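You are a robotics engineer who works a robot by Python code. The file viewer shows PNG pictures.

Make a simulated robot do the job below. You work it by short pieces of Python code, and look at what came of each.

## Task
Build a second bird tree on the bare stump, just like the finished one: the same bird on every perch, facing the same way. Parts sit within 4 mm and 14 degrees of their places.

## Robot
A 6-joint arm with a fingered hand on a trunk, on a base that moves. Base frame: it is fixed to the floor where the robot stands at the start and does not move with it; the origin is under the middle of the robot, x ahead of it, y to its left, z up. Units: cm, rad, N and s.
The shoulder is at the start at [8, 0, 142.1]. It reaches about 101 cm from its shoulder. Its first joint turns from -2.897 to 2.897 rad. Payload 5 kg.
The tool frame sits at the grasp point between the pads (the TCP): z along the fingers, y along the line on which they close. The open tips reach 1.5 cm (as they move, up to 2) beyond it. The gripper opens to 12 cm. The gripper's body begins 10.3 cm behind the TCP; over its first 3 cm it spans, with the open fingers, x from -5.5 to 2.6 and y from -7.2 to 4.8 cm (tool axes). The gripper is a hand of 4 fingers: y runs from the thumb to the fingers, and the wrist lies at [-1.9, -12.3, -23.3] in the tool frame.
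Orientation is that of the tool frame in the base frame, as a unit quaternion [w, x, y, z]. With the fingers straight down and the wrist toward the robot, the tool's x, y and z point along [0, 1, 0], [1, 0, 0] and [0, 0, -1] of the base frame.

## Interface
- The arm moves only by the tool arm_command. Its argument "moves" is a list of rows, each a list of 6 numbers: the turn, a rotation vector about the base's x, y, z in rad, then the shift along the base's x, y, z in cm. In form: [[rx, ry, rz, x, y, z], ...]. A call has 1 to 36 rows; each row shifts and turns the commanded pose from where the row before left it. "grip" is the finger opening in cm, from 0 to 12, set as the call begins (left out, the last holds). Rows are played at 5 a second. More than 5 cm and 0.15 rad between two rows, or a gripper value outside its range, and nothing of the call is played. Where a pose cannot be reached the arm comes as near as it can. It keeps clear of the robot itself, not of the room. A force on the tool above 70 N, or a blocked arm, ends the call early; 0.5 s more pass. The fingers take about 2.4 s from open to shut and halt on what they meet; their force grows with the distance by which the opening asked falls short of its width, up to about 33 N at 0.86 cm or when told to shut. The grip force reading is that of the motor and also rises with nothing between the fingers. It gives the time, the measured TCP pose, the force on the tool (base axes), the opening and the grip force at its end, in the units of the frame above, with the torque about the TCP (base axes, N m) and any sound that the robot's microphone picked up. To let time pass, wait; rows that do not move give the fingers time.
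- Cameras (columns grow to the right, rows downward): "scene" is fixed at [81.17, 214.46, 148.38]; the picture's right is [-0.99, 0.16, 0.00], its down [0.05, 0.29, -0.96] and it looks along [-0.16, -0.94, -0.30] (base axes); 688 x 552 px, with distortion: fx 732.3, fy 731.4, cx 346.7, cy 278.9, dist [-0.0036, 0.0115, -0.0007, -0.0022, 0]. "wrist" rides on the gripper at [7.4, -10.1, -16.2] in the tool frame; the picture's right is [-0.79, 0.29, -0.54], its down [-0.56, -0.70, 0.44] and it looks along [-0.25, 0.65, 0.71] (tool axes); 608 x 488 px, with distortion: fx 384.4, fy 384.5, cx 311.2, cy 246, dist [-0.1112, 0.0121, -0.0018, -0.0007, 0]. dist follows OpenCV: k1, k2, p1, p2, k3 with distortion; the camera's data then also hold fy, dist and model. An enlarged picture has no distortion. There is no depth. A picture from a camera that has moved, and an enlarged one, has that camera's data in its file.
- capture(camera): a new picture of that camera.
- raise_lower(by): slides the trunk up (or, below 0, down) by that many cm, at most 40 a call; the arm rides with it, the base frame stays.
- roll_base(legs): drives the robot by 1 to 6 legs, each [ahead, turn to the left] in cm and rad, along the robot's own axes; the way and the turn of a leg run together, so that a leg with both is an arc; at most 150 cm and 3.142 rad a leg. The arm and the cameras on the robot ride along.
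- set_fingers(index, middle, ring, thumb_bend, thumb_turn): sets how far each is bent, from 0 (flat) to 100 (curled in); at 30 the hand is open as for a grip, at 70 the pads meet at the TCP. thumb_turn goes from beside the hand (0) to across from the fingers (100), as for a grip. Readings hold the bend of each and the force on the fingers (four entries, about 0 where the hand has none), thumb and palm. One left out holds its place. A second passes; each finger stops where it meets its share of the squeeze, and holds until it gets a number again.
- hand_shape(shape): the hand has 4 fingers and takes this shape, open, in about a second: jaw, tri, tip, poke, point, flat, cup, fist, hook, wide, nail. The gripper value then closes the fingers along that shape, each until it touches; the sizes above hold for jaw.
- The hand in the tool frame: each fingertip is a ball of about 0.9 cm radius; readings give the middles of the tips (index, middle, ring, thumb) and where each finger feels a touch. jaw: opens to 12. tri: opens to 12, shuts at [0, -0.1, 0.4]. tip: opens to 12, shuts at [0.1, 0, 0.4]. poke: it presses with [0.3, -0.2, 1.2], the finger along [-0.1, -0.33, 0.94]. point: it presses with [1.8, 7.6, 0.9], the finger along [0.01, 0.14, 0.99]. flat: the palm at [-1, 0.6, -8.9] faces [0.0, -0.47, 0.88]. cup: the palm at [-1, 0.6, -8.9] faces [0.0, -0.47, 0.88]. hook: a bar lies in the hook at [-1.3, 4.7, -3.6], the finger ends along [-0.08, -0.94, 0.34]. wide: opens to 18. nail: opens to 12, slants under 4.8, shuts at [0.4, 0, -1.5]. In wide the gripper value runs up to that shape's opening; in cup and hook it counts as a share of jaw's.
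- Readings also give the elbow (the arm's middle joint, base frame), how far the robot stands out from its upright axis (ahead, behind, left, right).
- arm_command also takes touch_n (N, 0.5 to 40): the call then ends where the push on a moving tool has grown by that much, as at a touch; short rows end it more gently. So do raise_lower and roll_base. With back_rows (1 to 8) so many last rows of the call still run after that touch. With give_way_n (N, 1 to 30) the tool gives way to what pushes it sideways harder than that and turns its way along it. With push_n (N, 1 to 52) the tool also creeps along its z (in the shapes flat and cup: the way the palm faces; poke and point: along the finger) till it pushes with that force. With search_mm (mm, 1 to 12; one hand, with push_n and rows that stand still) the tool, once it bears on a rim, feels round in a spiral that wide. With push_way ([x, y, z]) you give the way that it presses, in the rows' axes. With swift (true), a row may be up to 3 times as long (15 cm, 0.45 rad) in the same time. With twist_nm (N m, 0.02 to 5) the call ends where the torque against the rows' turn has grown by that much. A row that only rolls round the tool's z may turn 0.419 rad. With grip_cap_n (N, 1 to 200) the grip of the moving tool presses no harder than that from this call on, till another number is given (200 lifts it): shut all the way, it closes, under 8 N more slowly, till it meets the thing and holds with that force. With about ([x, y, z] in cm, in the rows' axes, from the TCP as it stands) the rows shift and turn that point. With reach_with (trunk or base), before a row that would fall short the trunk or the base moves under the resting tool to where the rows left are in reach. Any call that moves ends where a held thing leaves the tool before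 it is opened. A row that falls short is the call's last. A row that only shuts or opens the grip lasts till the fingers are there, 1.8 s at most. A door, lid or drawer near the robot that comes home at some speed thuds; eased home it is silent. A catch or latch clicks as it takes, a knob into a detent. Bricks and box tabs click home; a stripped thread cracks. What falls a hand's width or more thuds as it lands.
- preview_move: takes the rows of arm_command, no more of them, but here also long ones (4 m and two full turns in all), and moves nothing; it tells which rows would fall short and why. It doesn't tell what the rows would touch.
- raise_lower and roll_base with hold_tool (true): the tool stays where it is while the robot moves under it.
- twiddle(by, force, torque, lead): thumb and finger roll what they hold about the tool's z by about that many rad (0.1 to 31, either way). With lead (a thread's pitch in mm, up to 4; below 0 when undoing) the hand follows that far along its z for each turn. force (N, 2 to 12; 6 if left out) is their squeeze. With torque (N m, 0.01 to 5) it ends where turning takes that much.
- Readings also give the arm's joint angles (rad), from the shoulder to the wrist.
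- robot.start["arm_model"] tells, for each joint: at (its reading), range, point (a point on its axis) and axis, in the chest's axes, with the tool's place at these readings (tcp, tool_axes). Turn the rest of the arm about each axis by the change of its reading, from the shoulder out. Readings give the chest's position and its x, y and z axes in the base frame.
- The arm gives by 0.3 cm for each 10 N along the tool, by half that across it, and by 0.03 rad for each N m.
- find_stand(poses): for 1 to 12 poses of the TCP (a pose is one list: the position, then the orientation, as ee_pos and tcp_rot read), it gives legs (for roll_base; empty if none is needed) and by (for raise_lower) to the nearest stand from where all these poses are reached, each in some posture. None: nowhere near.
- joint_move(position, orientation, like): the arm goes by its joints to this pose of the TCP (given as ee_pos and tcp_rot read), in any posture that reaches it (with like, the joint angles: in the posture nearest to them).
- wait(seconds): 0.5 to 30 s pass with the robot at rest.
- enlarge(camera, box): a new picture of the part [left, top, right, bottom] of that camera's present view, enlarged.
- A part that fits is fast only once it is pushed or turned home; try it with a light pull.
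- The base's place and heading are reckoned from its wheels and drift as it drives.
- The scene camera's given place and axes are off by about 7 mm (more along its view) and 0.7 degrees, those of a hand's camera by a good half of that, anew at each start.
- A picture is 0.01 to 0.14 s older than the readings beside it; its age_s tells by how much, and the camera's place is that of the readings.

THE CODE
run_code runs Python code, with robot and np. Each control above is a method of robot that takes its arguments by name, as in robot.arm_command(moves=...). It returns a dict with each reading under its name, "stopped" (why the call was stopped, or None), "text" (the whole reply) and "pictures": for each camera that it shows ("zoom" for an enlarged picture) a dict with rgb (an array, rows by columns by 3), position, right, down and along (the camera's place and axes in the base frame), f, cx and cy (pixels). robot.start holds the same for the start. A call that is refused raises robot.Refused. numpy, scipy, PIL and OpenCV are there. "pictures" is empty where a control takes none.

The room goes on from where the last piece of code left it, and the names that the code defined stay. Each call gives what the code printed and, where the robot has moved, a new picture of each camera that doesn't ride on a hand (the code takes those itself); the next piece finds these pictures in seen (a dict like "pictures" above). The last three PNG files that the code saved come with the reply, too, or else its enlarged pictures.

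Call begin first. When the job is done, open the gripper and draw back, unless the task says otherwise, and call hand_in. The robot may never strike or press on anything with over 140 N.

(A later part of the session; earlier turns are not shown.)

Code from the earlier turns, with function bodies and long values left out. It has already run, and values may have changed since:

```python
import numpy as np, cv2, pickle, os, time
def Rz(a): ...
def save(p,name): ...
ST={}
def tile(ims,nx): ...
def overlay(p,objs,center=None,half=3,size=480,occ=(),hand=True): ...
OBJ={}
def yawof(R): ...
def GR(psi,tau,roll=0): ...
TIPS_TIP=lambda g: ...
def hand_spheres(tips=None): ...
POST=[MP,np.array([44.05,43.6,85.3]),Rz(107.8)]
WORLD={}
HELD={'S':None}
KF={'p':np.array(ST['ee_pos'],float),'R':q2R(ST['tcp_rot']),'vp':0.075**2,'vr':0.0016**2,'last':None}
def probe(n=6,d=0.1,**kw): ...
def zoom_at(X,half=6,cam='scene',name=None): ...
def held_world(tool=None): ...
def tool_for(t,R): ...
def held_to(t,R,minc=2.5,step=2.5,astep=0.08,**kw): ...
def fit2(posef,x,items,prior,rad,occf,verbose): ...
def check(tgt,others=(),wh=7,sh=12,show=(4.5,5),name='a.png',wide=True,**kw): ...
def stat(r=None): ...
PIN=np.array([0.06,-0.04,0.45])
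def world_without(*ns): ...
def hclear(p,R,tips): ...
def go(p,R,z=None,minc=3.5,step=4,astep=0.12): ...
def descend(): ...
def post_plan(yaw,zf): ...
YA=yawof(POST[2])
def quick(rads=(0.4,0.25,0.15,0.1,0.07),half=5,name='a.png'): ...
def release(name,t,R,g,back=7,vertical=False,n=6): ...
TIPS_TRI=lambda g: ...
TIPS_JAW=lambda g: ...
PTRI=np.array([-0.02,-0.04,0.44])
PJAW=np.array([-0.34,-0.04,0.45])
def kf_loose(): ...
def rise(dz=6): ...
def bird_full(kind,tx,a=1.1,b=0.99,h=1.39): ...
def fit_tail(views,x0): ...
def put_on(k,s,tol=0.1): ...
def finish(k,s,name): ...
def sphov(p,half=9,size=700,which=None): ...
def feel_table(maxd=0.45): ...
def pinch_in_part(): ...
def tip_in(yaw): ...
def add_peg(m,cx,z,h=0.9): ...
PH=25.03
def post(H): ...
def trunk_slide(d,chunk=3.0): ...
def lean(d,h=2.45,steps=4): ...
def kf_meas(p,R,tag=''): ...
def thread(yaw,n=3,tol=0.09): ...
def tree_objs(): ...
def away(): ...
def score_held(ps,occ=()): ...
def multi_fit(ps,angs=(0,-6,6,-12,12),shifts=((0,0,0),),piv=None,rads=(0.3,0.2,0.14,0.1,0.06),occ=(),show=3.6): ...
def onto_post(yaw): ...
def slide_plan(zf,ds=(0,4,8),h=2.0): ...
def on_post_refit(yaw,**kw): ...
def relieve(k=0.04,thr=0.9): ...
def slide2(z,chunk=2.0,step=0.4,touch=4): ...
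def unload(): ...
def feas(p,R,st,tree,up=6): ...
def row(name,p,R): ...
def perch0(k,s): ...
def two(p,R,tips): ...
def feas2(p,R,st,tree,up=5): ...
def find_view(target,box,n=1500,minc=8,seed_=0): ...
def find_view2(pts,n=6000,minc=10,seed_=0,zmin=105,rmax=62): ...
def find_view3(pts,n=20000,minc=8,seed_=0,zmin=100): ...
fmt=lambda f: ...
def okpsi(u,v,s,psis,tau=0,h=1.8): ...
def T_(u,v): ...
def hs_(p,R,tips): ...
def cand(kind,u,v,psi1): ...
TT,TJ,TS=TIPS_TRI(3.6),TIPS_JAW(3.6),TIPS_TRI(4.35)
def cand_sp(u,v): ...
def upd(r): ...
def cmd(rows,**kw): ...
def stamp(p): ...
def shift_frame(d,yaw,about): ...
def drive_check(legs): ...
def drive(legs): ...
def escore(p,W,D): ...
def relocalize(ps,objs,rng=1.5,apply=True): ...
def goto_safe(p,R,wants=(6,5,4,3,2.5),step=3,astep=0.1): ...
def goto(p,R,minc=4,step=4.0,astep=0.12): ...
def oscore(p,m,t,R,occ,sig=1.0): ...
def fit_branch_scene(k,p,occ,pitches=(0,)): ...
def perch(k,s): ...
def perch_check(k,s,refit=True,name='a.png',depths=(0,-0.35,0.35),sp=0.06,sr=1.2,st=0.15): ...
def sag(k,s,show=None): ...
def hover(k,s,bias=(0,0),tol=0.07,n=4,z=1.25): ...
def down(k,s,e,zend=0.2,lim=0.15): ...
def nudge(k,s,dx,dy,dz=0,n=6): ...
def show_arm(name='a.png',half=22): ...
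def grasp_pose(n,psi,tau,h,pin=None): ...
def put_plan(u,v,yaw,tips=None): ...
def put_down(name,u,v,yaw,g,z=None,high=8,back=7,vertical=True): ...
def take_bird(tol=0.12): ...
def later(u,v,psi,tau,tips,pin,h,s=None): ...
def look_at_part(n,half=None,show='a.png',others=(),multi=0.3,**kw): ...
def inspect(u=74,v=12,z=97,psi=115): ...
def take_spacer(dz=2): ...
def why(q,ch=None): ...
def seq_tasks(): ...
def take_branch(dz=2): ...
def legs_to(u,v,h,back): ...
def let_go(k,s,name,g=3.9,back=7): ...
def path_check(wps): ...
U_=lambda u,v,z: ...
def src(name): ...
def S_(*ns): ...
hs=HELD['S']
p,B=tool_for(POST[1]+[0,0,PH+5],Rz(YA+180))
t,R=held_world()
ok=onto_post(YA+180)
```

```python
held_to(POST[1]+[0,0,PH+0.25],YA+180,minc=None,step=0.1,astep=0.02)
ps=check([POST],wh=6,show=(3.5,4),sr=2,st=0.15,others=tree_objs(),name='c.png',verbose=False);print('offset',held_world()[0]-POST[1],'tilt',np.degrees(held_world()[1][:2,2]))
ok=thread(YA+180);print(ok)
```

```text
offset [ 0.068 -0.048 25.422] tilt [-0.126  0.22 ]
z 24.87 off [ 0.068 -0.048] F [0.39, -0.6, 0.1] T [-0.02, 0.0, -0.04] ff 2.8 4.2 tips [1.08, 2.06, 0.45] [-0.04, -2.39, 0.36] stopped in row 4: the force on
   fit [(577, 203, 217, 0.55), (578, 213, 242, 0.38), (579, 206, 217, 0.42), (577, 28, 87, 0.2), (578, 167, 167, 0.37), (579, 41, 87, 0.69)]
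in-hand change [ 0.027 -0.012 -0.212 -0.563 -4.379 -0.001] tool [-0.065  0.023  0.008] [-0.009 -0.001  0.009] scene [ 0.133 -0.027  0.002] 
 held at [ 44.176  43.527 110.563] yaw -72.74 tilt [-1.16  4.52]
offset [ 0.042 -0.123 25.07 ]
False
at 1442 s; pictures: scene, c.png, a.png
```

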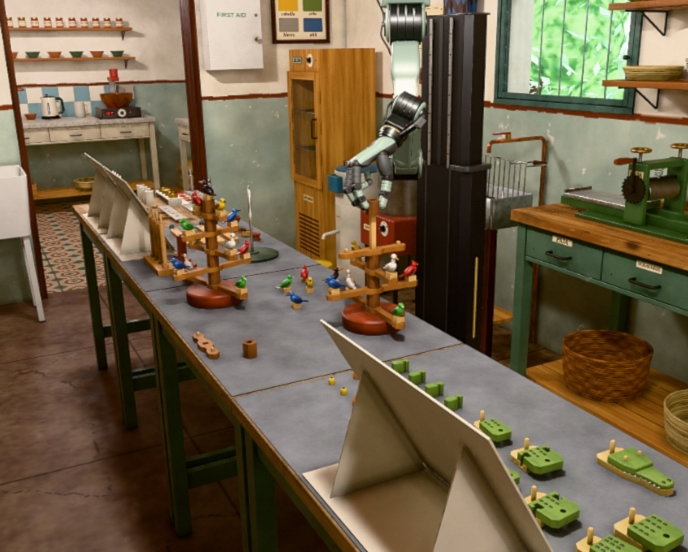

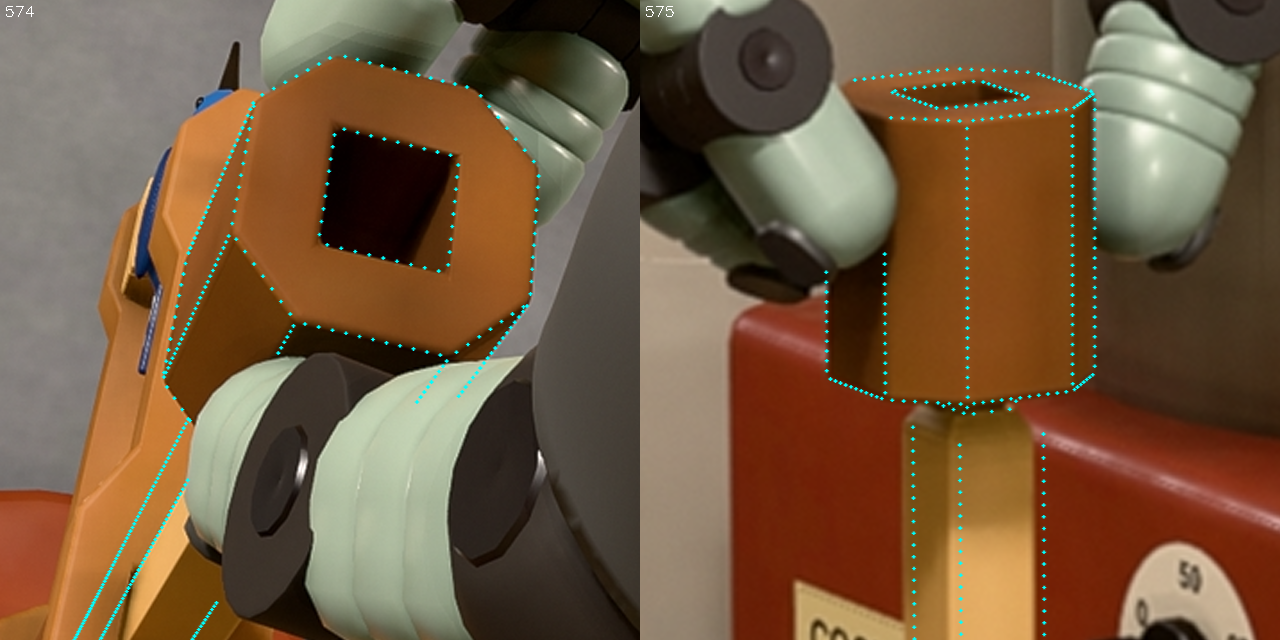

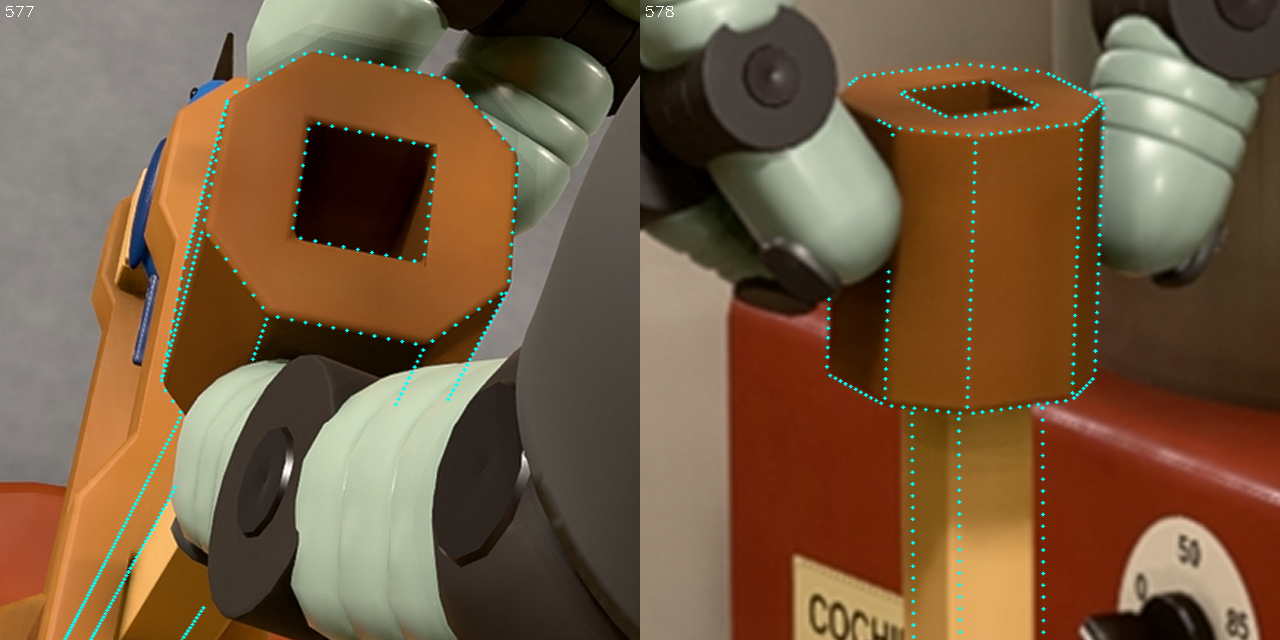

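```python
r=cmd([[0,0,0,0.02,-0.09,0.0]]*2+[[0]*6]*4);stat()
ps=check([POST],wh=6,show=(3.5,4),sr=3,st=0.15,others=tree_objs(),name='a.png',verbose=False);print('offset',held_world()[0]-POST[1],'tilt',np.degrees(held_world()[1][:2,2]),pinch_in_part())
```

```text
z 25.07 off [ 0.087 -0.302] F [0.38, 0.03, -0.09] T [-0.02, 0.0, 0.0] ff 3.1 4.1 tips [1.08, 2.06, 0.45] [-0.04, -2.39, 0.36] 
offset [ 0.109 -0.093 25.032] tilt [0.105 0.242] [array([-0.459,  1.485,  2.643]), array([0.969, 1.071, 2.026]), array([-0.287, -1.612,  2.341])]
at 1444 s; pictures: scene, a.png
```

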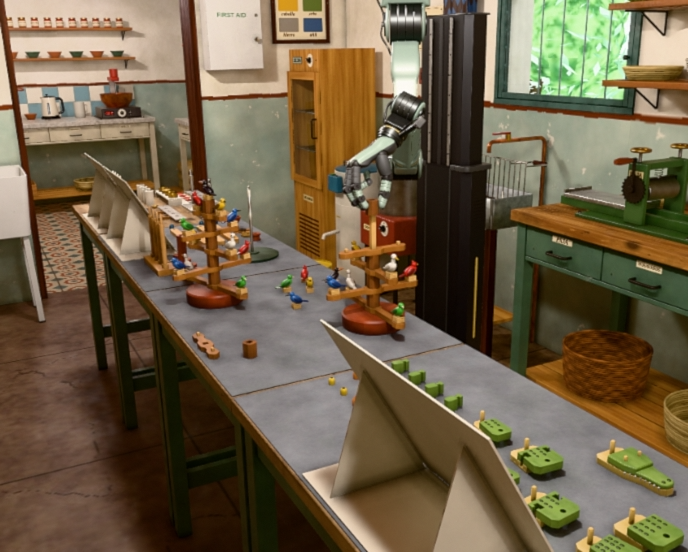

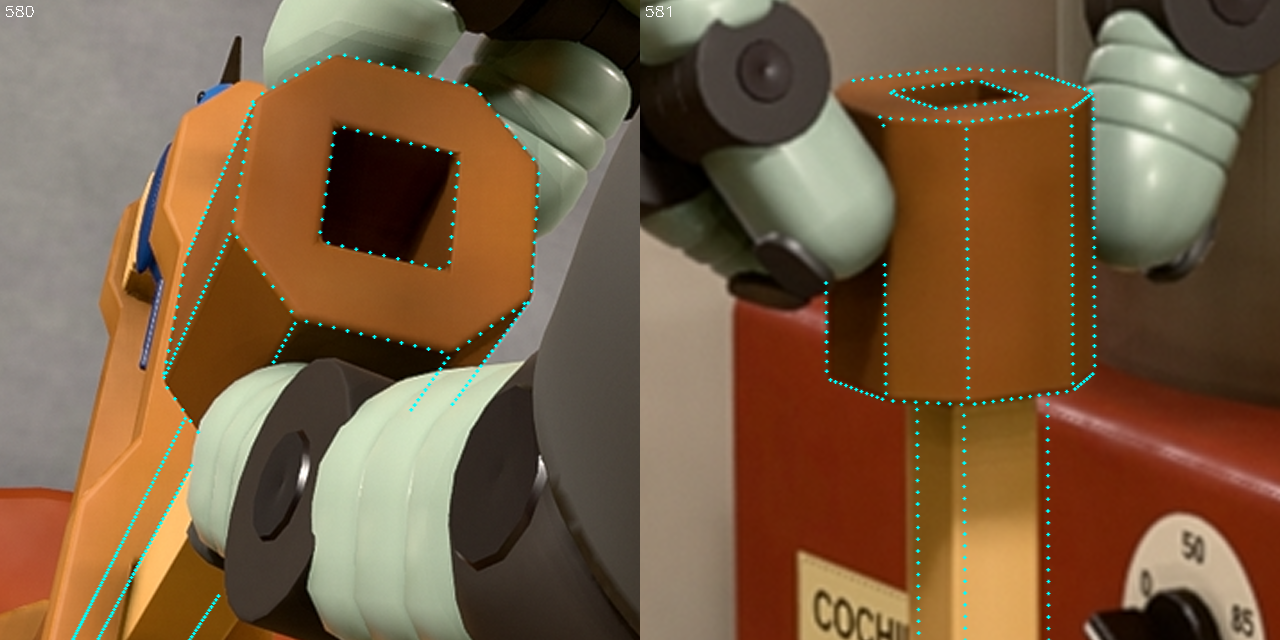

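```python
r=cmd([[0,0,0,-0.11,0.0,0.0]]+[[0]*6]*4);stat()
for i in range(4):
    r=cmd([[0,0,0,0,0,-0.12]]+[[0]*6]*4);stat()
    if r['mean force'][2]>1.2: break
ps=check([POST],wh=6,show=(3.5,4),sr=3,st=0.15,others=tree_objs(),name='a.png',verbose=False);print('offset',held_world()[0]-POST[1],'tilt',np.degrees(held_world()[1][:2,2]),pinch_in_part())
```

```text
z 25.03 off [ 0.004 -0.093] F [-0.03, -0.2, -0.01] T [0.01, -0.0, 0.0] ff 3.0 4.1 tips [1.08, 2.06, 0.45] [-0.04, -2.39, 0.36] 
z 24.91 off [ 0.01  -0.093] F [-0.08, 0.35, 0.31] T [0.0, 0.07, -0.05] ff 3.1 4.1 tips [1.08, 2.06, 0.45] [-0.04, -2.39, 0.36] 
z 24.79 off [ 0.015 -0.093] F [0.03, 0.28, -0.07] T [0.01, -0.01, -0.02] ff 2.9 4.0 tips [1.08, 2.06, 0.45] [-0.04, -2.39, 0.36] 
z 24.67 off [ 0.021 -0.092] F [-0.1, -0.3, 0.96] T [0.01, 0.01, -0.02] ff 2.9 4.4 tips [1.08, 2.06, 0.45] [-0.04, -2.39, 0.36] 
z 24.55 off [ 0.025 -0.091] F [-0.74, -0.63, -0.06] T [0.0, 0.03, 0.01] ff 2.6 4.6 tips [1.08, 2.06, 0.45] [-0.04, -2.39, 0.36] 
offset [-0.069 -0.328 24.628] tilt [-0.554  4.445] [array([-0.664,  1.501,  2.638]), array([0.963, 1.277, 1.874]), array([-0.379, -1.467,  2.194])]
at 1449 s; pictures: scene, a.png
```

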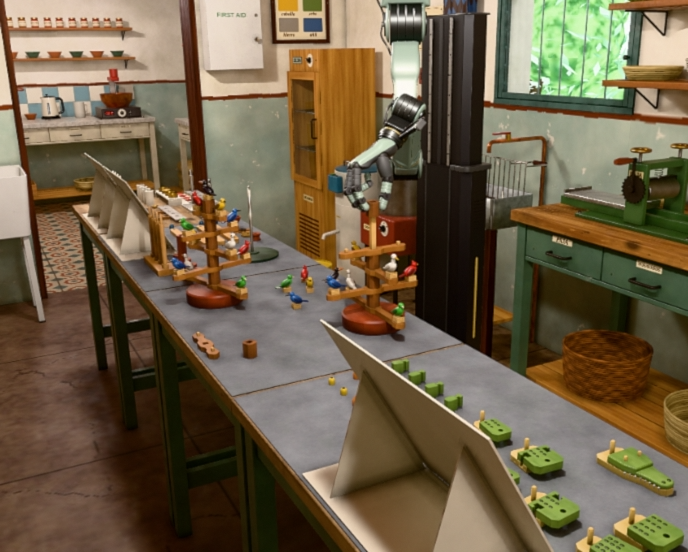

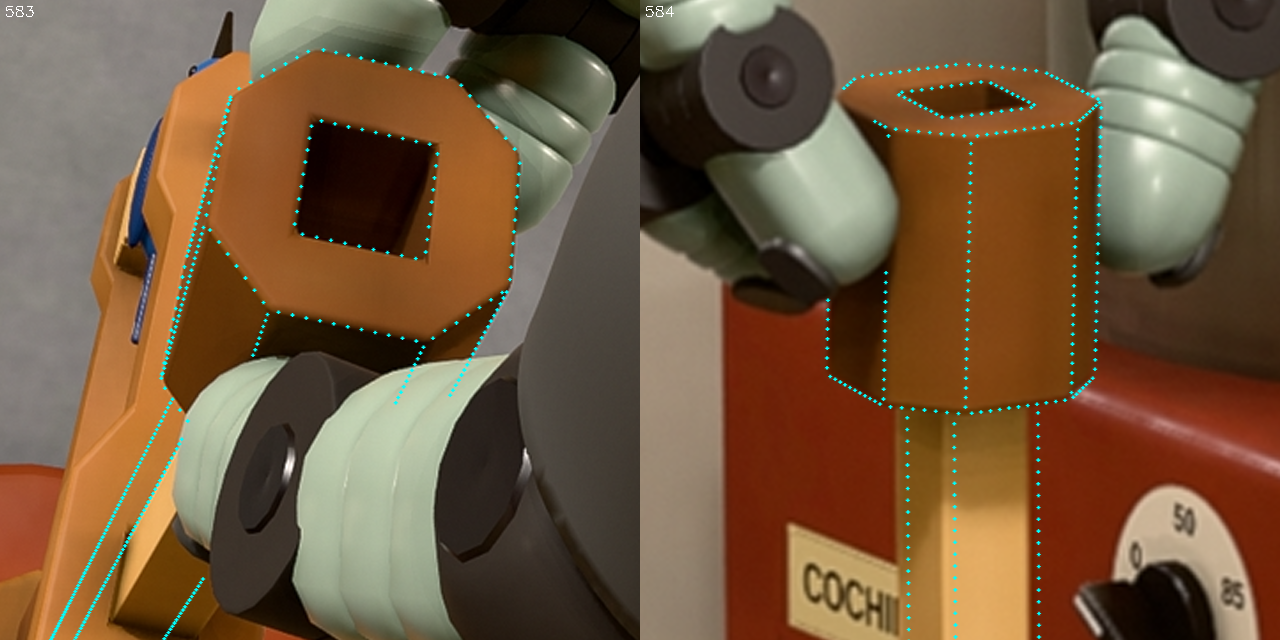

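```python
r=cmd([[0,0,0,0.01,-0.09,0.0]]*2+[[0]*6]*4);stat()
for i in range(3):
    r=cmd([[0,0,0,0,0,-0.15]]+[[0]*6]*4);stat()
    if r['mean force'][2]>1.2: break
ps=check([POST],wh=6,show=(3.5,4),sr=3,st=0.15,others=tree_objs(),name='a.png',verbose=False);print('offset',held_world()[0]-POST[1],'tilt',np.degrees(held_world()[1][:2,2]),pinch_in_part())
```

```text
z 24.63 off [-0.045 -0.507] F [-0.14, -0.04, -0.09] T [-0.04, 0.0, 0.0] ff 3.0 4.1 tips [1.08, 2.06, 0.45] [-0.04, -2.39, 0.36] 
z 24.47 off [-0.04  -0.504] F [-0.86, -0.56, 0.11] T [-0.02, 0.04, 0.03] ff 2.5 4.2 tips [1.02, 2.06, 0.43] [0.12, -2.41, 0.37] 
z 24.32 off [-0.035 -0.502] F [-1.62, -0.23, 0.49] T [-0.03, 0.07, 0.02] ff 2.3 4.3 tips [1.02, 2.06, 0.43] [0.02, -2.44, 0.45] 
z 24.17 off [-0.03  -0.502] F [-0.82, -0.54, 0.24] T [0.02, 0.01, -0.01] ff 2.6 3.8 tips [1.02, 2.06, 0.43] [0.06, -2.51, 0.29] 
offset [-0.055 -0.313 24.072] tilt [-0.303  0.06 ] [array([-0.56 ,  1.46 ,  2.646]), array([0.897, 1.178, 1.911]), array([-0.37 , -1.516,  2.314])]
at 1454 s; pictures: scene, a.png
```

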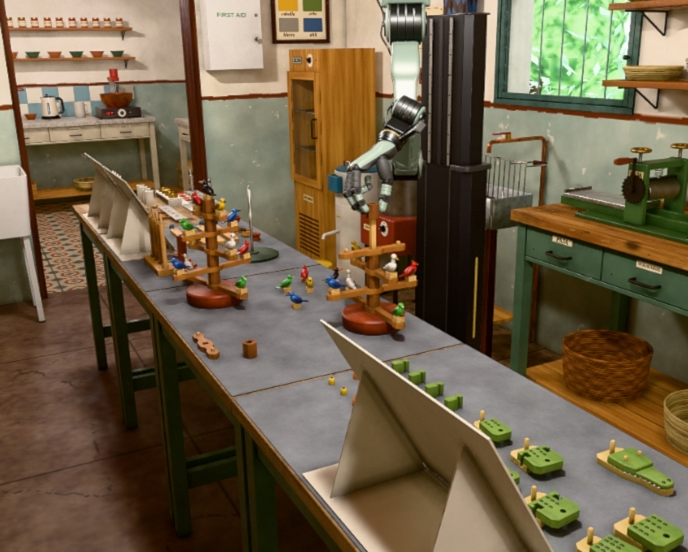

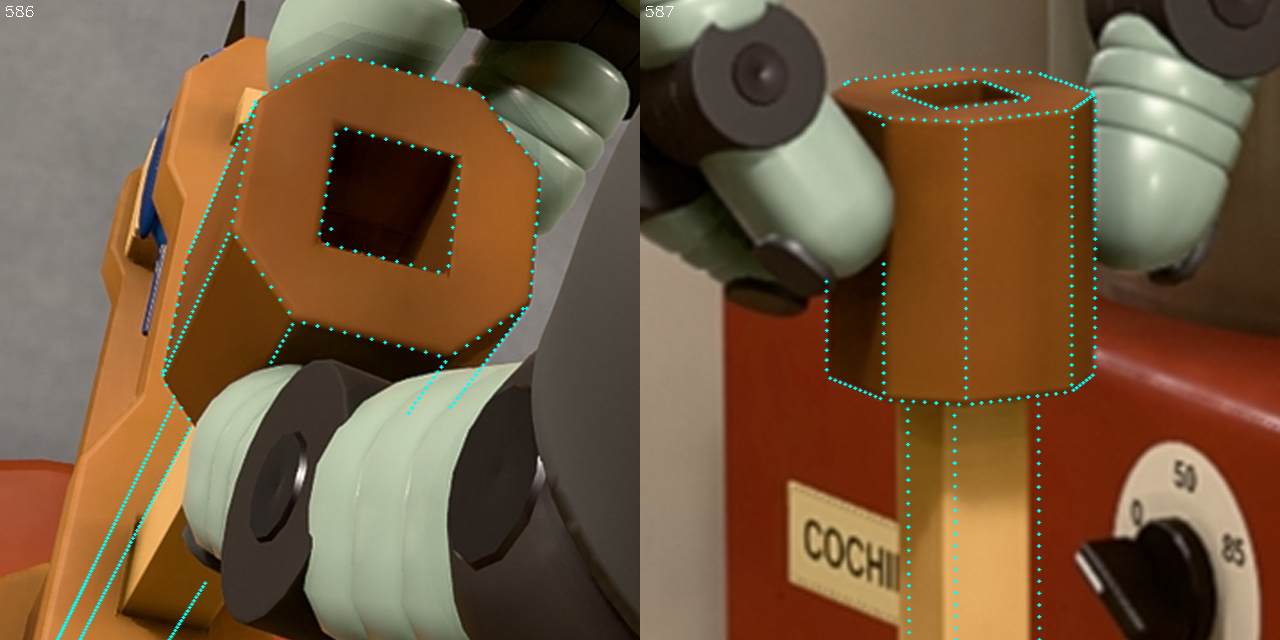

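```python
e=held_world()[0]-POST[1];KF['p']=KF['p']-np.r_[e[:2],0];KF['vp']=KF['vp']*0+0.1**2
ps=check([POST],wh=6,show=(3.5,4),sr=3,st=0.1,others=tree_objs(),name='b.png',verbose=False);print('offset',held_world()[0]-POST[1],'tilt',np.degrees(held_world()[1][:2,2]))
ok=slide2(21.0,chunk=1.0,step=0.25);print(ok)
ps=check([POST],wh=6,show=(3.5,4),sr=3,st=0.15,others=tree_objs(),name='a.png',verbose=False);print('offset',held_world()[0]-POST[1],'tilt',np.degrees(held_world()[1][:2,2]),pinch_in_part())
```

```text
offset [ 0.017  0.028 24.128] tilt [-0.304  0.049]
z 23.13 off [-0.007 -0.   ] F [0.15, -0.29, -0.21] T [-0.04, 0.02, 0.02] ff 2.4 3.6 tips [1.19, 2.06, 0.5] [0.14, -2.37, 0.32] 
z 22.13 off [-0.001 -0.005] F [0.38, -0.4, 0.14] T [0.02, -0.03, 0.02] ff 3.2 4.3 tips [1.06, 2.05, 0.57] [0.08, -2.43, 0.38] 
z 21.13 off [ 0.005 -0.009] F [-1.24, -0.24, 0.0] T [0.0, 0.01, 0.0] ff 2.7 4.3 tips [1.1, 1.94, 0.47] [0.13, -2.52, 0.26] 
z 21.00 off [-0.038 -0.024] F [-0.26, -0.08, 0.18] T [0.0, 0.0, 0.01] ff 2.8 4.3 tips [1.1, 1.94, 0.47] [0.08, -2.38, 0.28] 
True
offset [-0.012  0.027 21.134] tilt [ 0.554 -0.112] [array([-0.478,  1.507,  2.583]), array([0.934, 1.054, 1.994]), array([-0.299, -1.638,  2.272])]
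at 1463 s; pictures: scene, b.png, a.png
```

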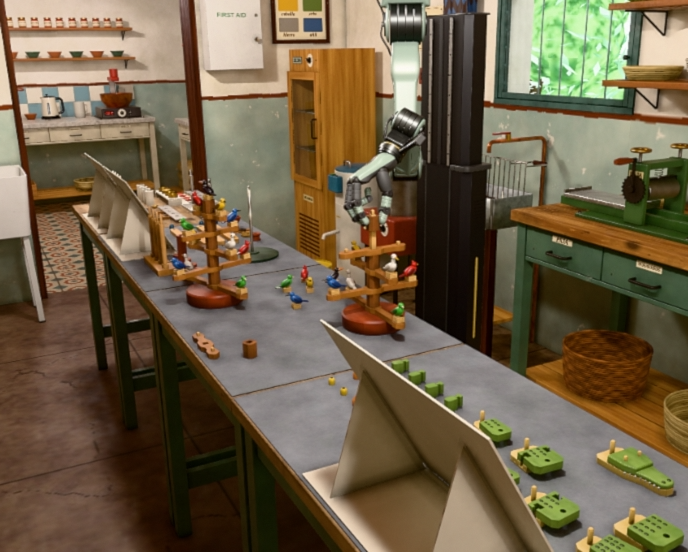

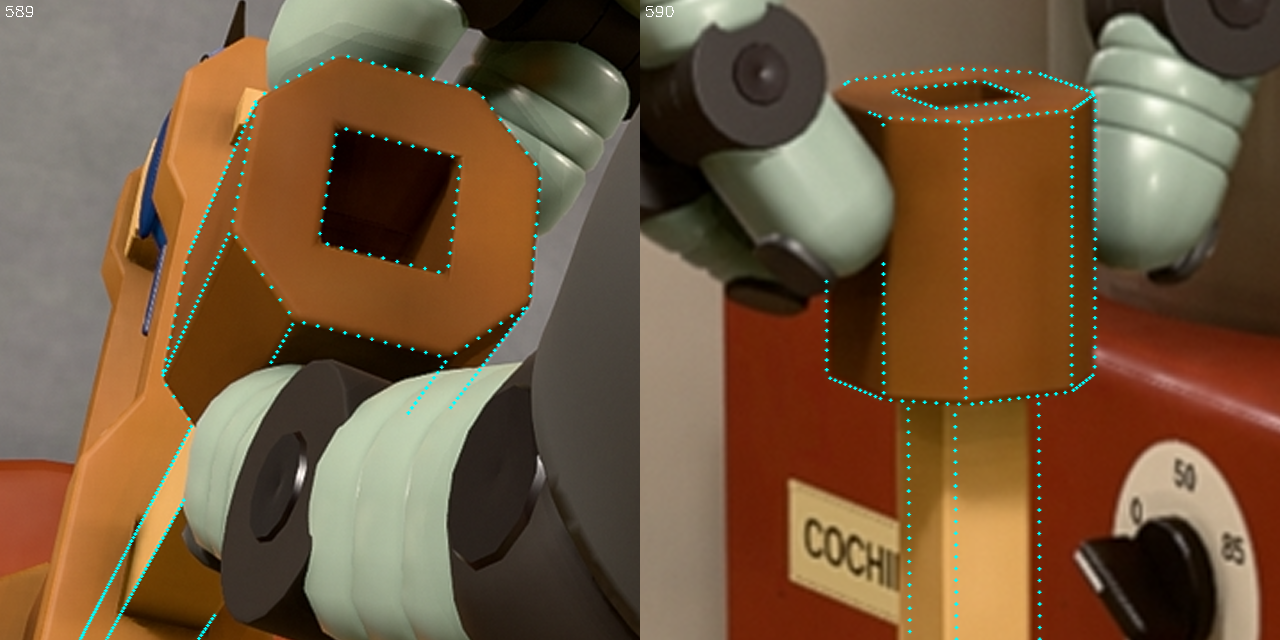

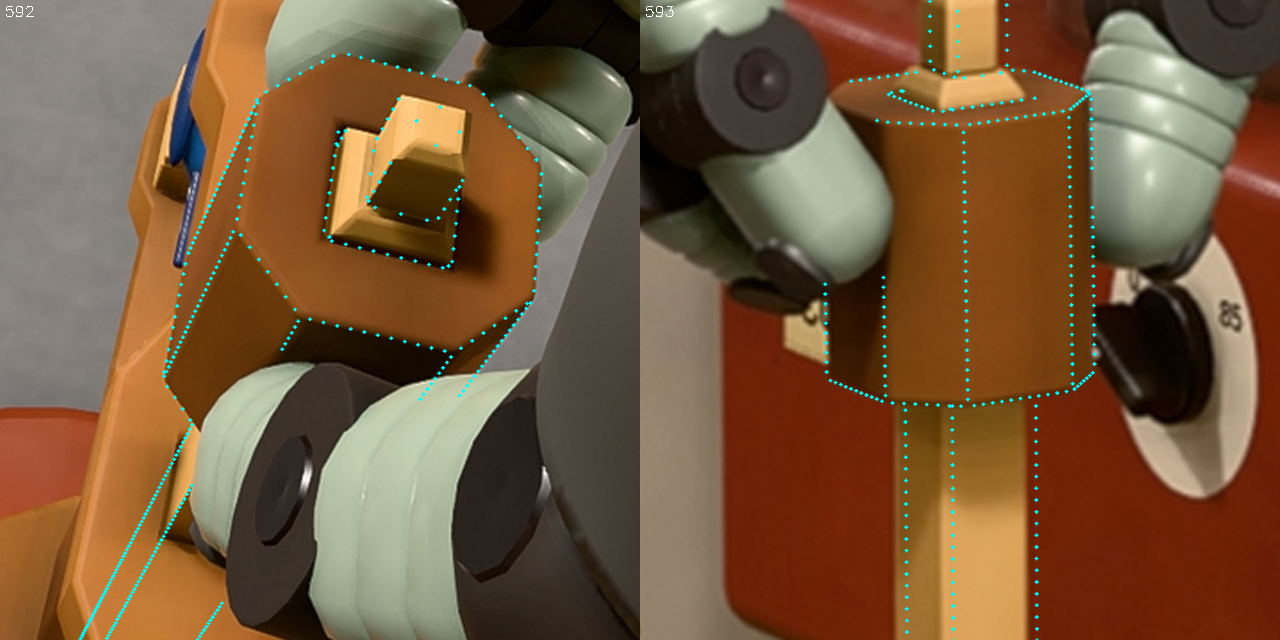

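```python
def upclear(p,R,tips,zmax=-1.5):
    S=hand_spheres(tips).copy();m=S[:,2]<zmax;S0=S[m].copy();S=S[m];S[:,:3]=S[:,:3]@R.T+p;d,i=WORLD['tree'].query(S[:,:3]);d=d-S[:,3];k=d.argmin();return round(float(d[k]),2),np.round(S0[k,:3],1)
hs=HELD['S'];HELD['S']=None;t,R=held_world()
cl=[upclear(*tool_for(POST[1]+[0,0,z],R),ST['fingertips']) for z in (20,19,18,17,16.4)];HELD['S']=hs;print(cl)
if min(c[0] for c in cl)>0.7:
    ok=slide2(16.8,chunk=1.5,step=0.3);print(ok)
    ps=check([POST],wh=6,show=(3.5,4),sr=3,st=0.15,others=tree_objs(),name='a.png',verbose=False);print('offset',held_world()[0]-POST[1],'tilt',np.degrees(held_world()[1][:2,2]),pinch_in_part())
```

```text
[(1.69, array([ 1. ,  3.3, -1.7])), (1.69, array([ 1. ,  3.3, -1.7])), (1.69, array([ 1. ,  3.3, -1.7])), (1.69, array([ 1. ,  3.3, -1.7])), (1.69, array([ 1. ,  3.3, -1.7]))]
z 19.63 off [-0.008  0.025] F [0.27, -1.86, 0.87] T [-0.04, 0.03, -0.02] ff 3.2 5.7 tips [1.12, 2.02, 0.44] [0.0, -2.42, 0.41] 
z 18.12 off [ 0.013 -0.054] F [0.06, 0.34, -0.14] T [0.0, 0.02, -0.01] ff 3.5 5.3 tips [1.12, 2.02, 0.44] [0.08, -2.42, 0.26] 
z 16.80 off [ 0.017 -0.06 ] F [-0.44, 0.2, 0.08] T [0.01, 0.01, -0.02] ff 3.1 5.5 tips [1.12, 2.02, 0.44] [0.08, -2.42, 0.26] 
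True
offset [ 0.047 -0.005 16.77 ] tilt [ 0.388 -0.271] [array([-0.546,  1.373,  2.626]), array([1.003, 1.201, 1.781]), array([-0.258, -1.581,  2.289])]
at 1470 s; pictures: scene, a.png
```

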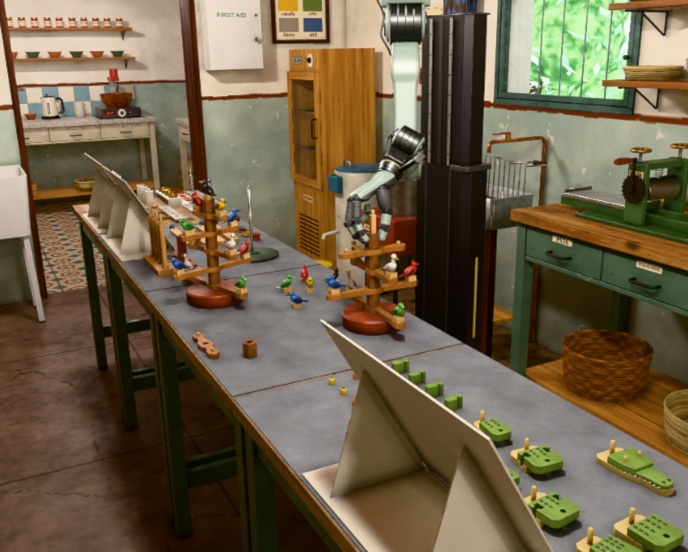

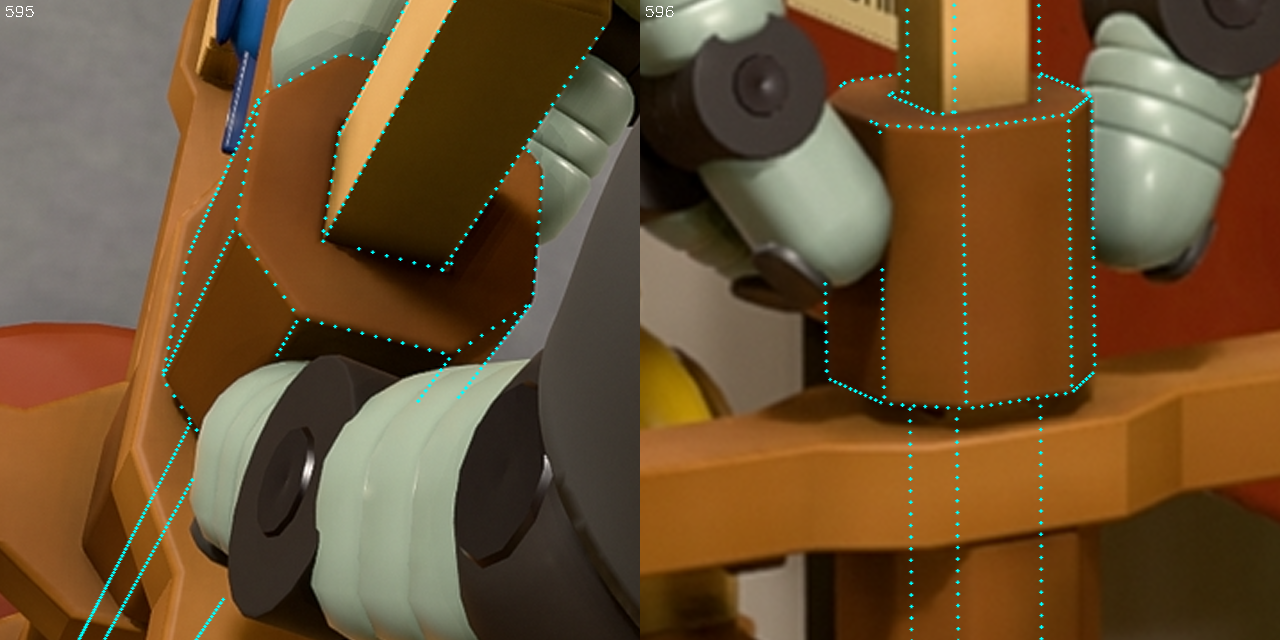

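```python
slide2(16.52,step=0.15)
release('s4',POST[1]+[0,0,16.4],Rz(YA+180),4.6)
kf_loose()
ps=look_at_part('s4',sz=0.2,others=[POST,OBJ['L4']]);print(OBJ['s4'][1]-POST[1],yawof(OBJ['s4'][2]))
away()
```

```text
z 16.52 off [ 0.05  -0.008] F [-0.18, 0.56, 0.79] T [0.01, -0.0, 0.0] ff 3.4 5.3 tips [1.12, 2.02, 0.44] [0.08, -2.42, 0.26] 
hand tri 4.57 [54.0, 55.0, 95.0, 55.0, 100.0] [[1.09, 3.25, 0.51], [-1.13, 3.24, 0.32], [-3.29, -0.71, -6.54], [0.02, -3.33, 0.38]]
t 1476.4 pos [44.388, 40.79, 111.62] F [-0.69, 1.01, -0.3] T [0.02, -0.0, 0.01] open 4.57 gf 0.0 ff [0.0, 0.0, 0.1, 0.0, 0.1, 0.0] stop None
s4 scores [0.61, 0.37, 0.61, 0.6, 0.62, 0.38, 0.6, 0.35, 0.62] [0.63, 0.59] moved [0.121 0.017 0.049] -0.7 tool [-0.054  0.261  0.146]
[ 0.121  0.017 16.449] -73.29789215601386
(9.580121949817265, 'parts')
(13.556413089158877, 'parts')
at 1479 s; pictures: scene, a.png
```

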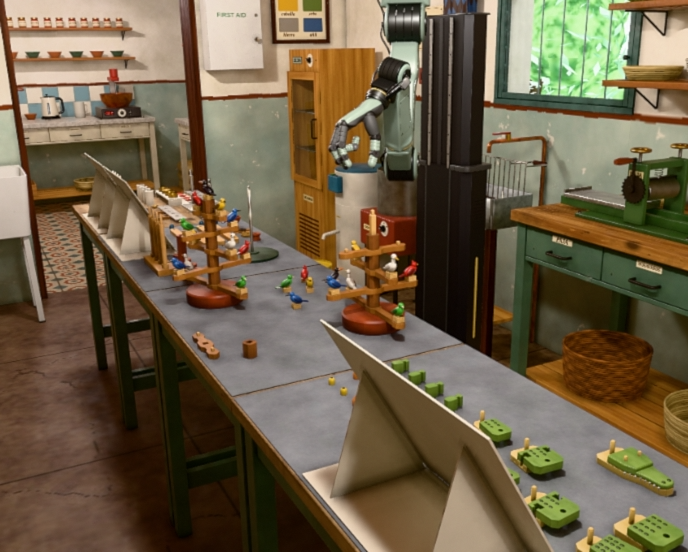

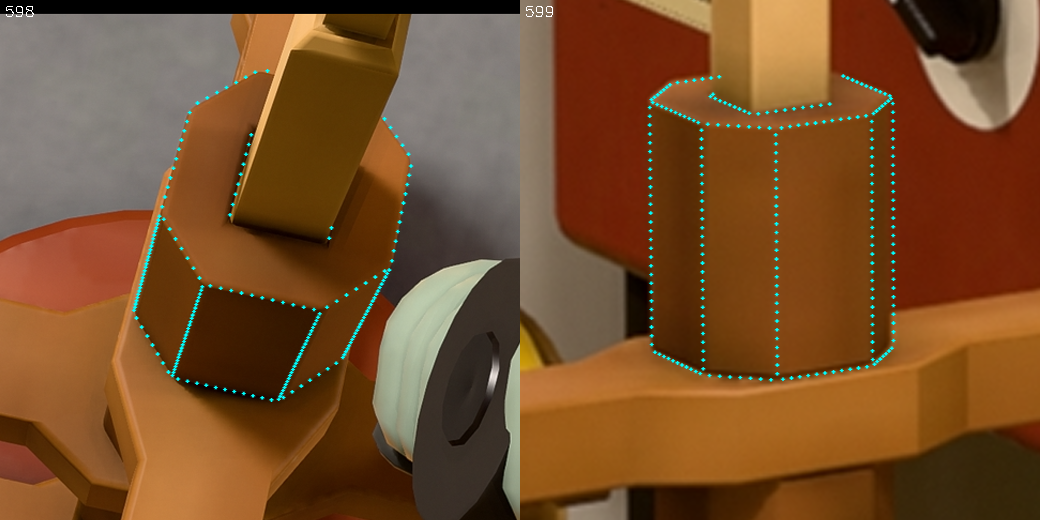

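```python
OBJ['s4'][1]=POST[1]+[0.06,0,16.4];OBJ['s4'][2]=Rz(YA+180)
p1=zoom_at(POST[1]+[0,0,1],10);p2=zoom_at(POST[1]+[0,0,20],10)
objs=[o for k,o in OBJ.items() if np.linalg.norm(o[1][:2]-POST[1][:2])<14]
save(tile([overlay(p1,objs,center=POST[1]+[0,0,1],half=9,size=760,occ=list(OBJ.values())),overlay(p2,objs,center=POST[1]+[0,0,20],half=9,size=760,occ=list(OBJ.values()))],2),'a.png')
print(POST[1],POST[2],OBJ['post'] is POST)
S_('perch','fit_branch_scene','sag','part_fit','tree_objs')
```

```text
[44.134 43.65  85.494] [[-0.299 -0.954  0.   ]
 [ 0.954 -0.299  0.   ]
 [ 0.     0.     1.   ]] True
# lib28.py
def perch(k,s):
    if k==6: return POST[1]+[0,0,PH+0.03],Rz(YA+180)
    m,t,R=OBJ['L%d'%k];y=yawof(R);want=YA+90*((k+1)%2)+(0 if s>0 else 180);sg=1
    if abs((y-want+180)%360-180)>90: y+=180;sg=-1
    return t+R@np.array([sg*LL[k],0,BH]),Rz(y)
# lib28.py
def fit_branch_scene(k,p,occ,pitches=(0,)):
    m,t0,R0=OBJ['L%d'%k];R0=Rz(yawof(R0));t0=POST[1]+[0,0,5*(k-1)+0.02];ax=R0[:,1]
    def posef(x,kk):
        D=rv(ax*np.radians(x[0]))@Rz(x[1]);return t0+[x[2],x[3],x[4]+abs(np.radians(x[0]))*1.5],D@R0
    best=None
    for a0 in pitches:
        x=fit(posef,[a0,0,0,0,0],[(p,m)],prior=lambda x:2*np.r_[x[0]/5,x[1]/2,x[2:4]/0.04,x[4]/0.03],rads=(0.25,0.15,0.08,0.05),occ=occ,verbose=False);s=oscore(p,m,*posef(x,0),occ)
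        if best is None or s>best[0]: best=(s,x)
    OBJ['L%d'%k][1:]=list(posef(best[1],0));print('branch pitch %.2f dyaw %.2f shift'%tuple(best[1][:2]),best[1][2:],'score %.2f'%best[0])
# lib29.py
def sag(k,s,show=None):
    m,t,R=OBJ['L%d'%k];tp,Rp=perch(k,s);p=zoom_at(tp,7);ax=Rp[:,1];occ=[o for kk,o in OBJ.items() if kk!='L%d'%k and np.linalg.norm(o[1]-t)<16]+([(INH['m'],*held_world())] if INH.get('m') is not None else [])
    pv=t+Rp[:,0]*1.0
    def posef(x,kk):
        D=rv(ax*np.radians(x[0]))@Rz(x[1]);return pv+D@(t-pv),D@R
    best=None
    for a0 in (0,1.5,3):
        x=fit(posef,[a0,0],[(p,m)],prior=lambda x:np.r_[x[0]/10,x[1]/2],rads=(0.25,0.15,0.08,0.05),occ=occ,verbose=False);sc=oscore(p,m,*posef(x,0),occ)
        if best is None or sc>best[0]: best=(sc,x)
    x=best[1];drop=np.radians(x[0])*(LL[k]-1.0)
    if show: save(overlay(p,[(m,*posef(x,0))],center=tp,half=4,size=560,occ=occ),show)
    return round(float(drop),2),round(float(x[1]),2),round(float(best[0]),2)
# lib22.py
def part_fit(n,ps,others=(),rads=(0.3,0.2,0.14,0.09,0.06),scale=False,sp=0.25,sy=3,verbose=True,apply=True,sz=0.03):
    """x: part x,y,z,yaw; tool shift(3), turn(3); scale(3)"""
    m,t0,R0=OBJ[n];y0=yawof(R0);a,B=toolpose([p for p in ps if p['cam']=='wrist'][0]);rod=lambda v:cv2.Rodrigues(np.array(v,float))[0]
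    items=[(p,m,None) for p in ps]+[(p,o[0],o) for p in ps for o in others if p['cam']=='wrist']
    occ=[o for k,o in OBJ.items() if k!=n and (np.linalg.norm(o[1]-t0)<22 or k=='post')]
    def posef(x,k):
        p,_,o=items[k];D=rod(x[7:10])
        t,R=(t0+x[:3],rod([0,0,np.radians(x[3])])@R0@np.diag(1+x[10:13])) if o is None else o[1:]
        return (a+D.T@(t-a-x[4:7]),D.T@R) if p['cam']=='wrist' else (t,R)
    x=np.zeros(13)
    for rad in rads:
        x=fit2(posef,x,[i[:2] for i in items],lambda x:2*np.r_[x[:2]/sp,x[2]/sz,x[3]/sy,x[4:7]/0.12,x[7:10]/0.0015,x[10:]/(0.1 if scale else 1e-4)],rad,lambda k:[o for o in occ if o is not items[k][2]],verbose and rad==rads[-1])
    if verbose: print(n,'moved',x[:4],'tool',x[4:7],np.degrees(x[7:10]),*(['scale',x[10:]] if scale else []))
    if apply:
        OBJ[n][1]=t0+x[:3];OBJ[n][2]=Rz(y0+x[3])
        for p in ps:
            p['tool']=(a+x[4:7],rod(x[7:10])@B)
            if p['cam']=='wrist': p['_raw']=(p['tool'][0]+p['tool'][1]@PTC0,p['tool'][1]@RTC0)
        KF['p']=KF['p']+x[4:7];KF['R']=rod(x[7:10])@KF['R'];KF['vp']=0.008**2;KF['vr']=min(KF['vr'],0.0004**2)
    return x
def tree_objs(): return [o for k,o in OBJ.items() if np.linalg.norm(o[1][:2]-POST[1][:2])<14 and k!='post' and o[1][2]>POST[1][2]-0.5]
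at 1479 s; pictures: a.png
```

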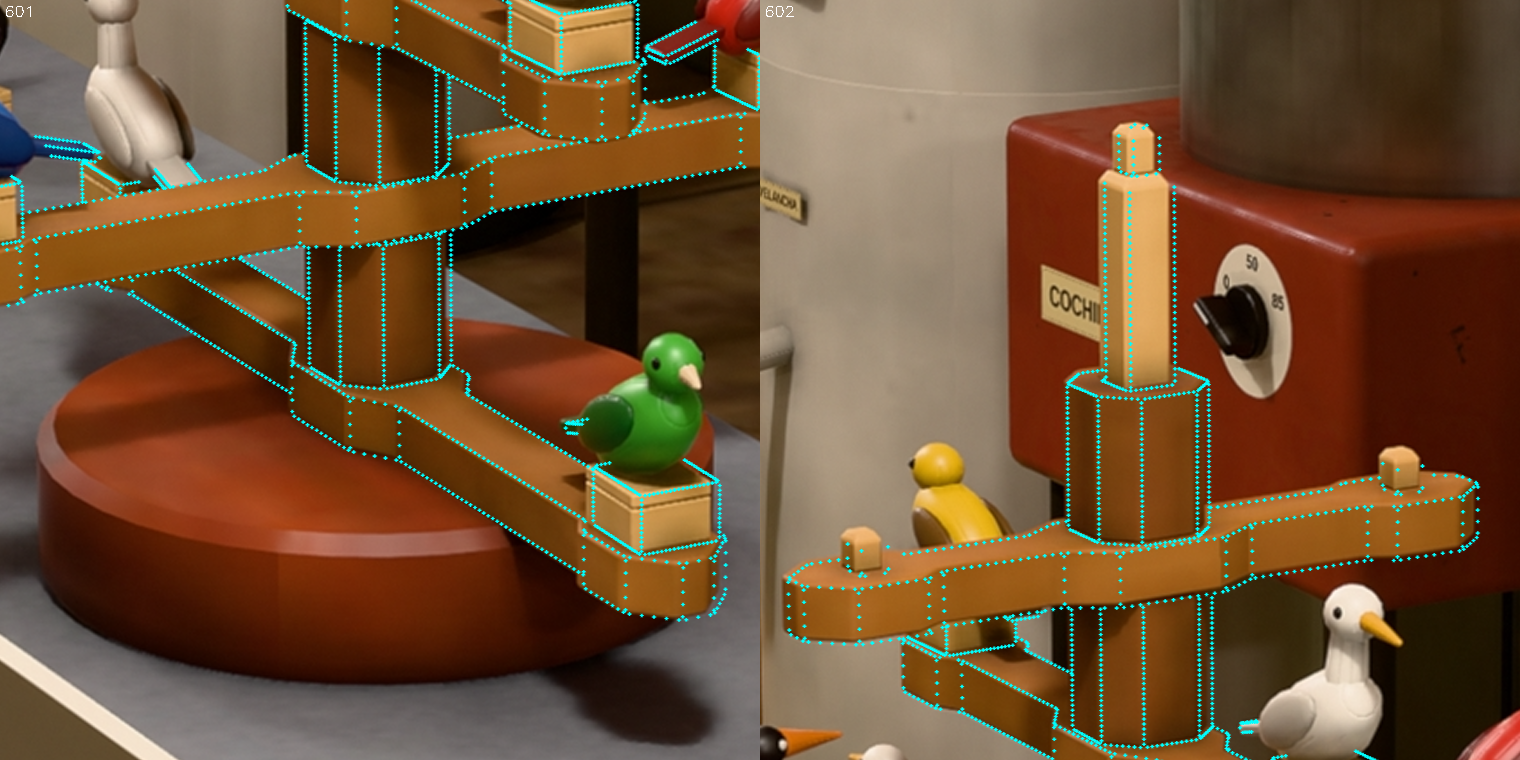

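```python
S_('fit')
def refit_tree(apply=True):
    global YA
    keys=[k for k,o in OBJ.items() if np.linalg.norm(o[1][:2]-POST[1][:2])<14 and o[1][2]>POST[1][2]-0.5 and k!='toucan' or k=='post']
    ps=[zoom_at(POST[1]+[0,0,3],15),zoom_at(POST[1]+[0,0,18],11)];c=POST[1].copy()
    items=[(p,OBJ[k][0],k) for p in ps for k in keys if k[0] in 'Lsp'];occ=list(OBJ.values())
    def posef(x,i):
        m,t,R=OBJ[items[i][2]];D=Rz(x[2]);return c+D@(t-c)+[x[0],x[1],0],D@R
    x=np.zeros(3)
    for rad in (0.3,0.2,0.12,0.08,0.05):
        x=fit2(posef,x,[i[:2] for i in items],lambda x:np.r_[x[:2]/0.5,x[2]/3],rad,lambda i:[o for o in occ if o is not OBJ[items[i][2]]],False)
    print('tree moved',x,keys)
    if apply:
        D=Rz(x[2])
        for k in keys:
            o=OBJ[k];o[1]=c+D@(o[1]-c)+[x[0],x[1],0];o[2]=D@o[2]
        YA+=x[2];world_without()
    return x
OBJ['s4'][1]=POST[1]+[0,0,16.4];OBJ['L4'][1]=POST[1]+[0,0,15]
x=refit_tree(False)
```

```text
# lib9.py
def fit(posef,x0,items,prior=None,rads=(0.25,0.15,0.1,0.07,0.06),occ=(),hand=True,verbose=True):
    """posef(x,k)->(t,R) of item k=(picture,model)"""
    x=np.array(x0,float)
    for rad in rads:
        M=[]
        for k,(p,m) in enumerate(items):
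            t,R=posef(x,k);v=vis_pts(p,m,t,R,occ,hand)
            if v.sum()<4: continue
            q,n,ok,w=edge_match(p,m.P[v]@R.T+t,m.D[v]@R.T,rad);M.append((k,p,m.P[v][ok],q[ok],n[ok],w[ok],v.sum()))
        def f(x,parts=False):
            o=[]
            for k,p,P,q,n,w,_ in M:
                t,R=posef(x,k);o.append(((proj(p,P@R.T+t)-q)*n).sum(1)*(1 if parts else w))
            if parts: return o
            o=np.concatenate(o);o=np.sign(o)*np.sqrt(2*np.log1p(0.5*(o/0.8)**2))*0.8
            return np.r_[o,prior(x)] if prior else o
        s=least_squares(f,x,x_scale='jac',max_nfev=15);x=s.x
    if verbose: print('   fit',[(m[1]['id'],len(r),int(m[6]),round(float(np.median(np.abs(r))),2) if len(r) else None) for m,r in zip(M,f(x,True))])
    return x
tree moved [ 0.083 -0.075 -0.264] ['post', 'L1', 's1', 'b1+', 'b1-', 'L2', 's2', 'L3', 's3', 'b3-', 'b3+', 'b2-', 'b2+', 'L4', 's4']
at 1479 s; pictures: 2043_zoom.png, 2044_zoom.png
```

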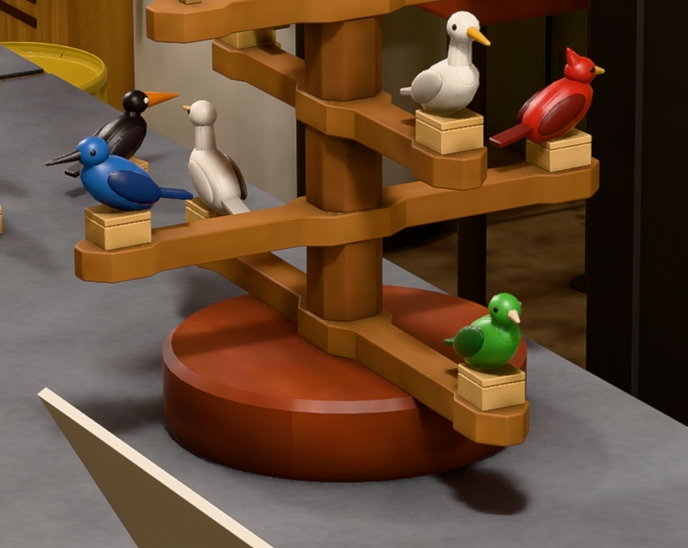

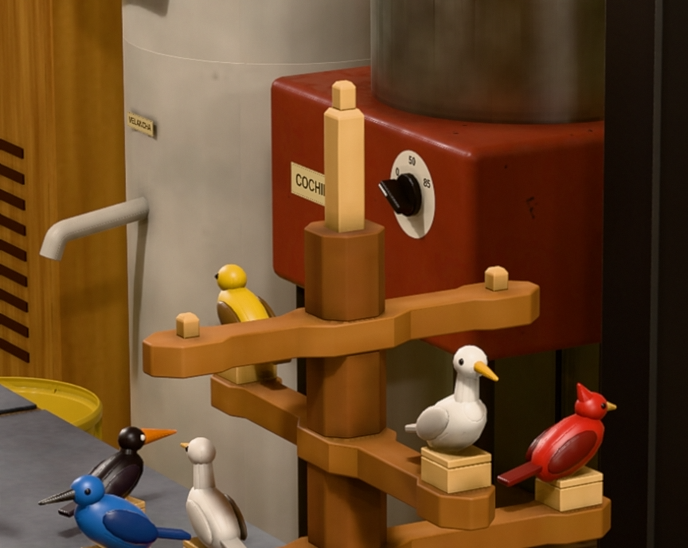

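```python
x=refit_tree(True)
print(TJ,TS)
def with_objs(extra,fn):
    for k,v in extra.items(): OBJ[k]=v
    world_without()
    try: return fn()
    finally:
        for k in extra: del OBJ[k]
        world_without()
b4={'b4+':[OBJ['blue1'][0],*perch(4,1)],'b4-':[OBJ['green1'][0],*perch(4,-1)]}
l5={'L5x':[OBJ['L5'][0],POST[1]+[0,0,20],Rz(YA)],'s5x':[OBJ['sp1'][0],POST[1]+[0,0,21.4],Rz(YA)]}
def f1():
    for tau in (10,15,20):
        R=GR(YA,tau);print('L5',tau,[upclear(POST[1]+[0,0,z+1.5]-R@PIN,R,TIPS_TIP(4.7),0.9) for z in (20,)],hclear(POST[1]+[0,0,21.5]-R@PIN,R,TIPS_TIP(4.7))[:2])
        R=GR(99,tau);print('s5',tau,hclear(POST[1]+[0,0,21.4+2.3]-R@PTRI,R,TIPS_TRI(4.6)))
with_objs(b4,f1)
def f2():
    R=GR(YA+90,0)
    t,_=perch(4,1);print('b4+',[hclear(t+[0,0,1.42+z]-R@PTRI,R,TIPS_TRI(3.9)) for z in (0,2,5)])
    t,_=perch(4,-1);print('b4-',[hclear(t+[0,0,1.42+z]-R@PJAW,R,TIPS_JAW(3.9)) for z in (0,2,5)])
with_objs({},f2);with_objs(l5,f2)
```

```text
tree moved [ 0.083 -0.073 -0.26 ] ['post', 'L1', 's1', 'b1+', 'b1-', 'L2', 's2', 'L3', 's3', 'b3-', 'b3+', 'b2-', 'b2+', 'L4', 's4']
[[0.75, 2.7, 0.48], [-1.43, 2.7, 0.5], [-3.58, 2.72, 0.0], [0, -2.77, 0.41]] [[1.08, 3.0549999999999997, 0.5], [-1.13, 3.0749999999999997, 0.47], [-3.25, -0.82, -6.55], [0, -3.125, 0.37]]
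L5 10 [(0.58, array([-1.3,  0.7, -3.6]))] (0.58, 'post')
s5 10 (1.61, 'post', array([ 0. , -3.2,  0.4]))
L5 15 [(0.83, array([-1.3,  0.7, -3.6]))] (0.83, 'post')
s5 15 (1.61, 'post', array([ 0. , -3.2,  0.4]))
L5 20 [(1.1, array([-1.3,  0.7, -3.6]))] (1.1, 'post')
s5 20 (1.61, 'post', array([ 0. , -3.2,  0.4]))
b4+ [(1.18, 'L4', array([-1.1,  2.8,  0.5])), (2.36, 'post', array([-3.4,  0.7, -3.6])), (2.78, 'post', array([-3.4,  0.7, -3.6]))]
b4- [(1.18, 'L4', array([-1.4,  2.8,  0.5])), (2.8, 'L4', array([ 0. , -2.9,  0.4])), (4.93, 's4', array([0.8, 2.8, 0.5]))]
b4+ [(1.18, 'L4', array([-1.1,  2.8,  0.5])), (1.45, 's5x', array([-3.4,  0.7, -3.6])), (2.06, 's5x', array([-3.4,  0.7, -3.6]))]
b4- [(1.18, 'L4', array([-1.4,  2.8,  0.5])), (2.8, 'L4', array([ 0. , -2.9,  0.4])), (4.09, 'L5x', array([0.8, 2.8, 0.5]))]
at 1479 s; pictures: 2045_zoom.png, 2046_zoom.png
```

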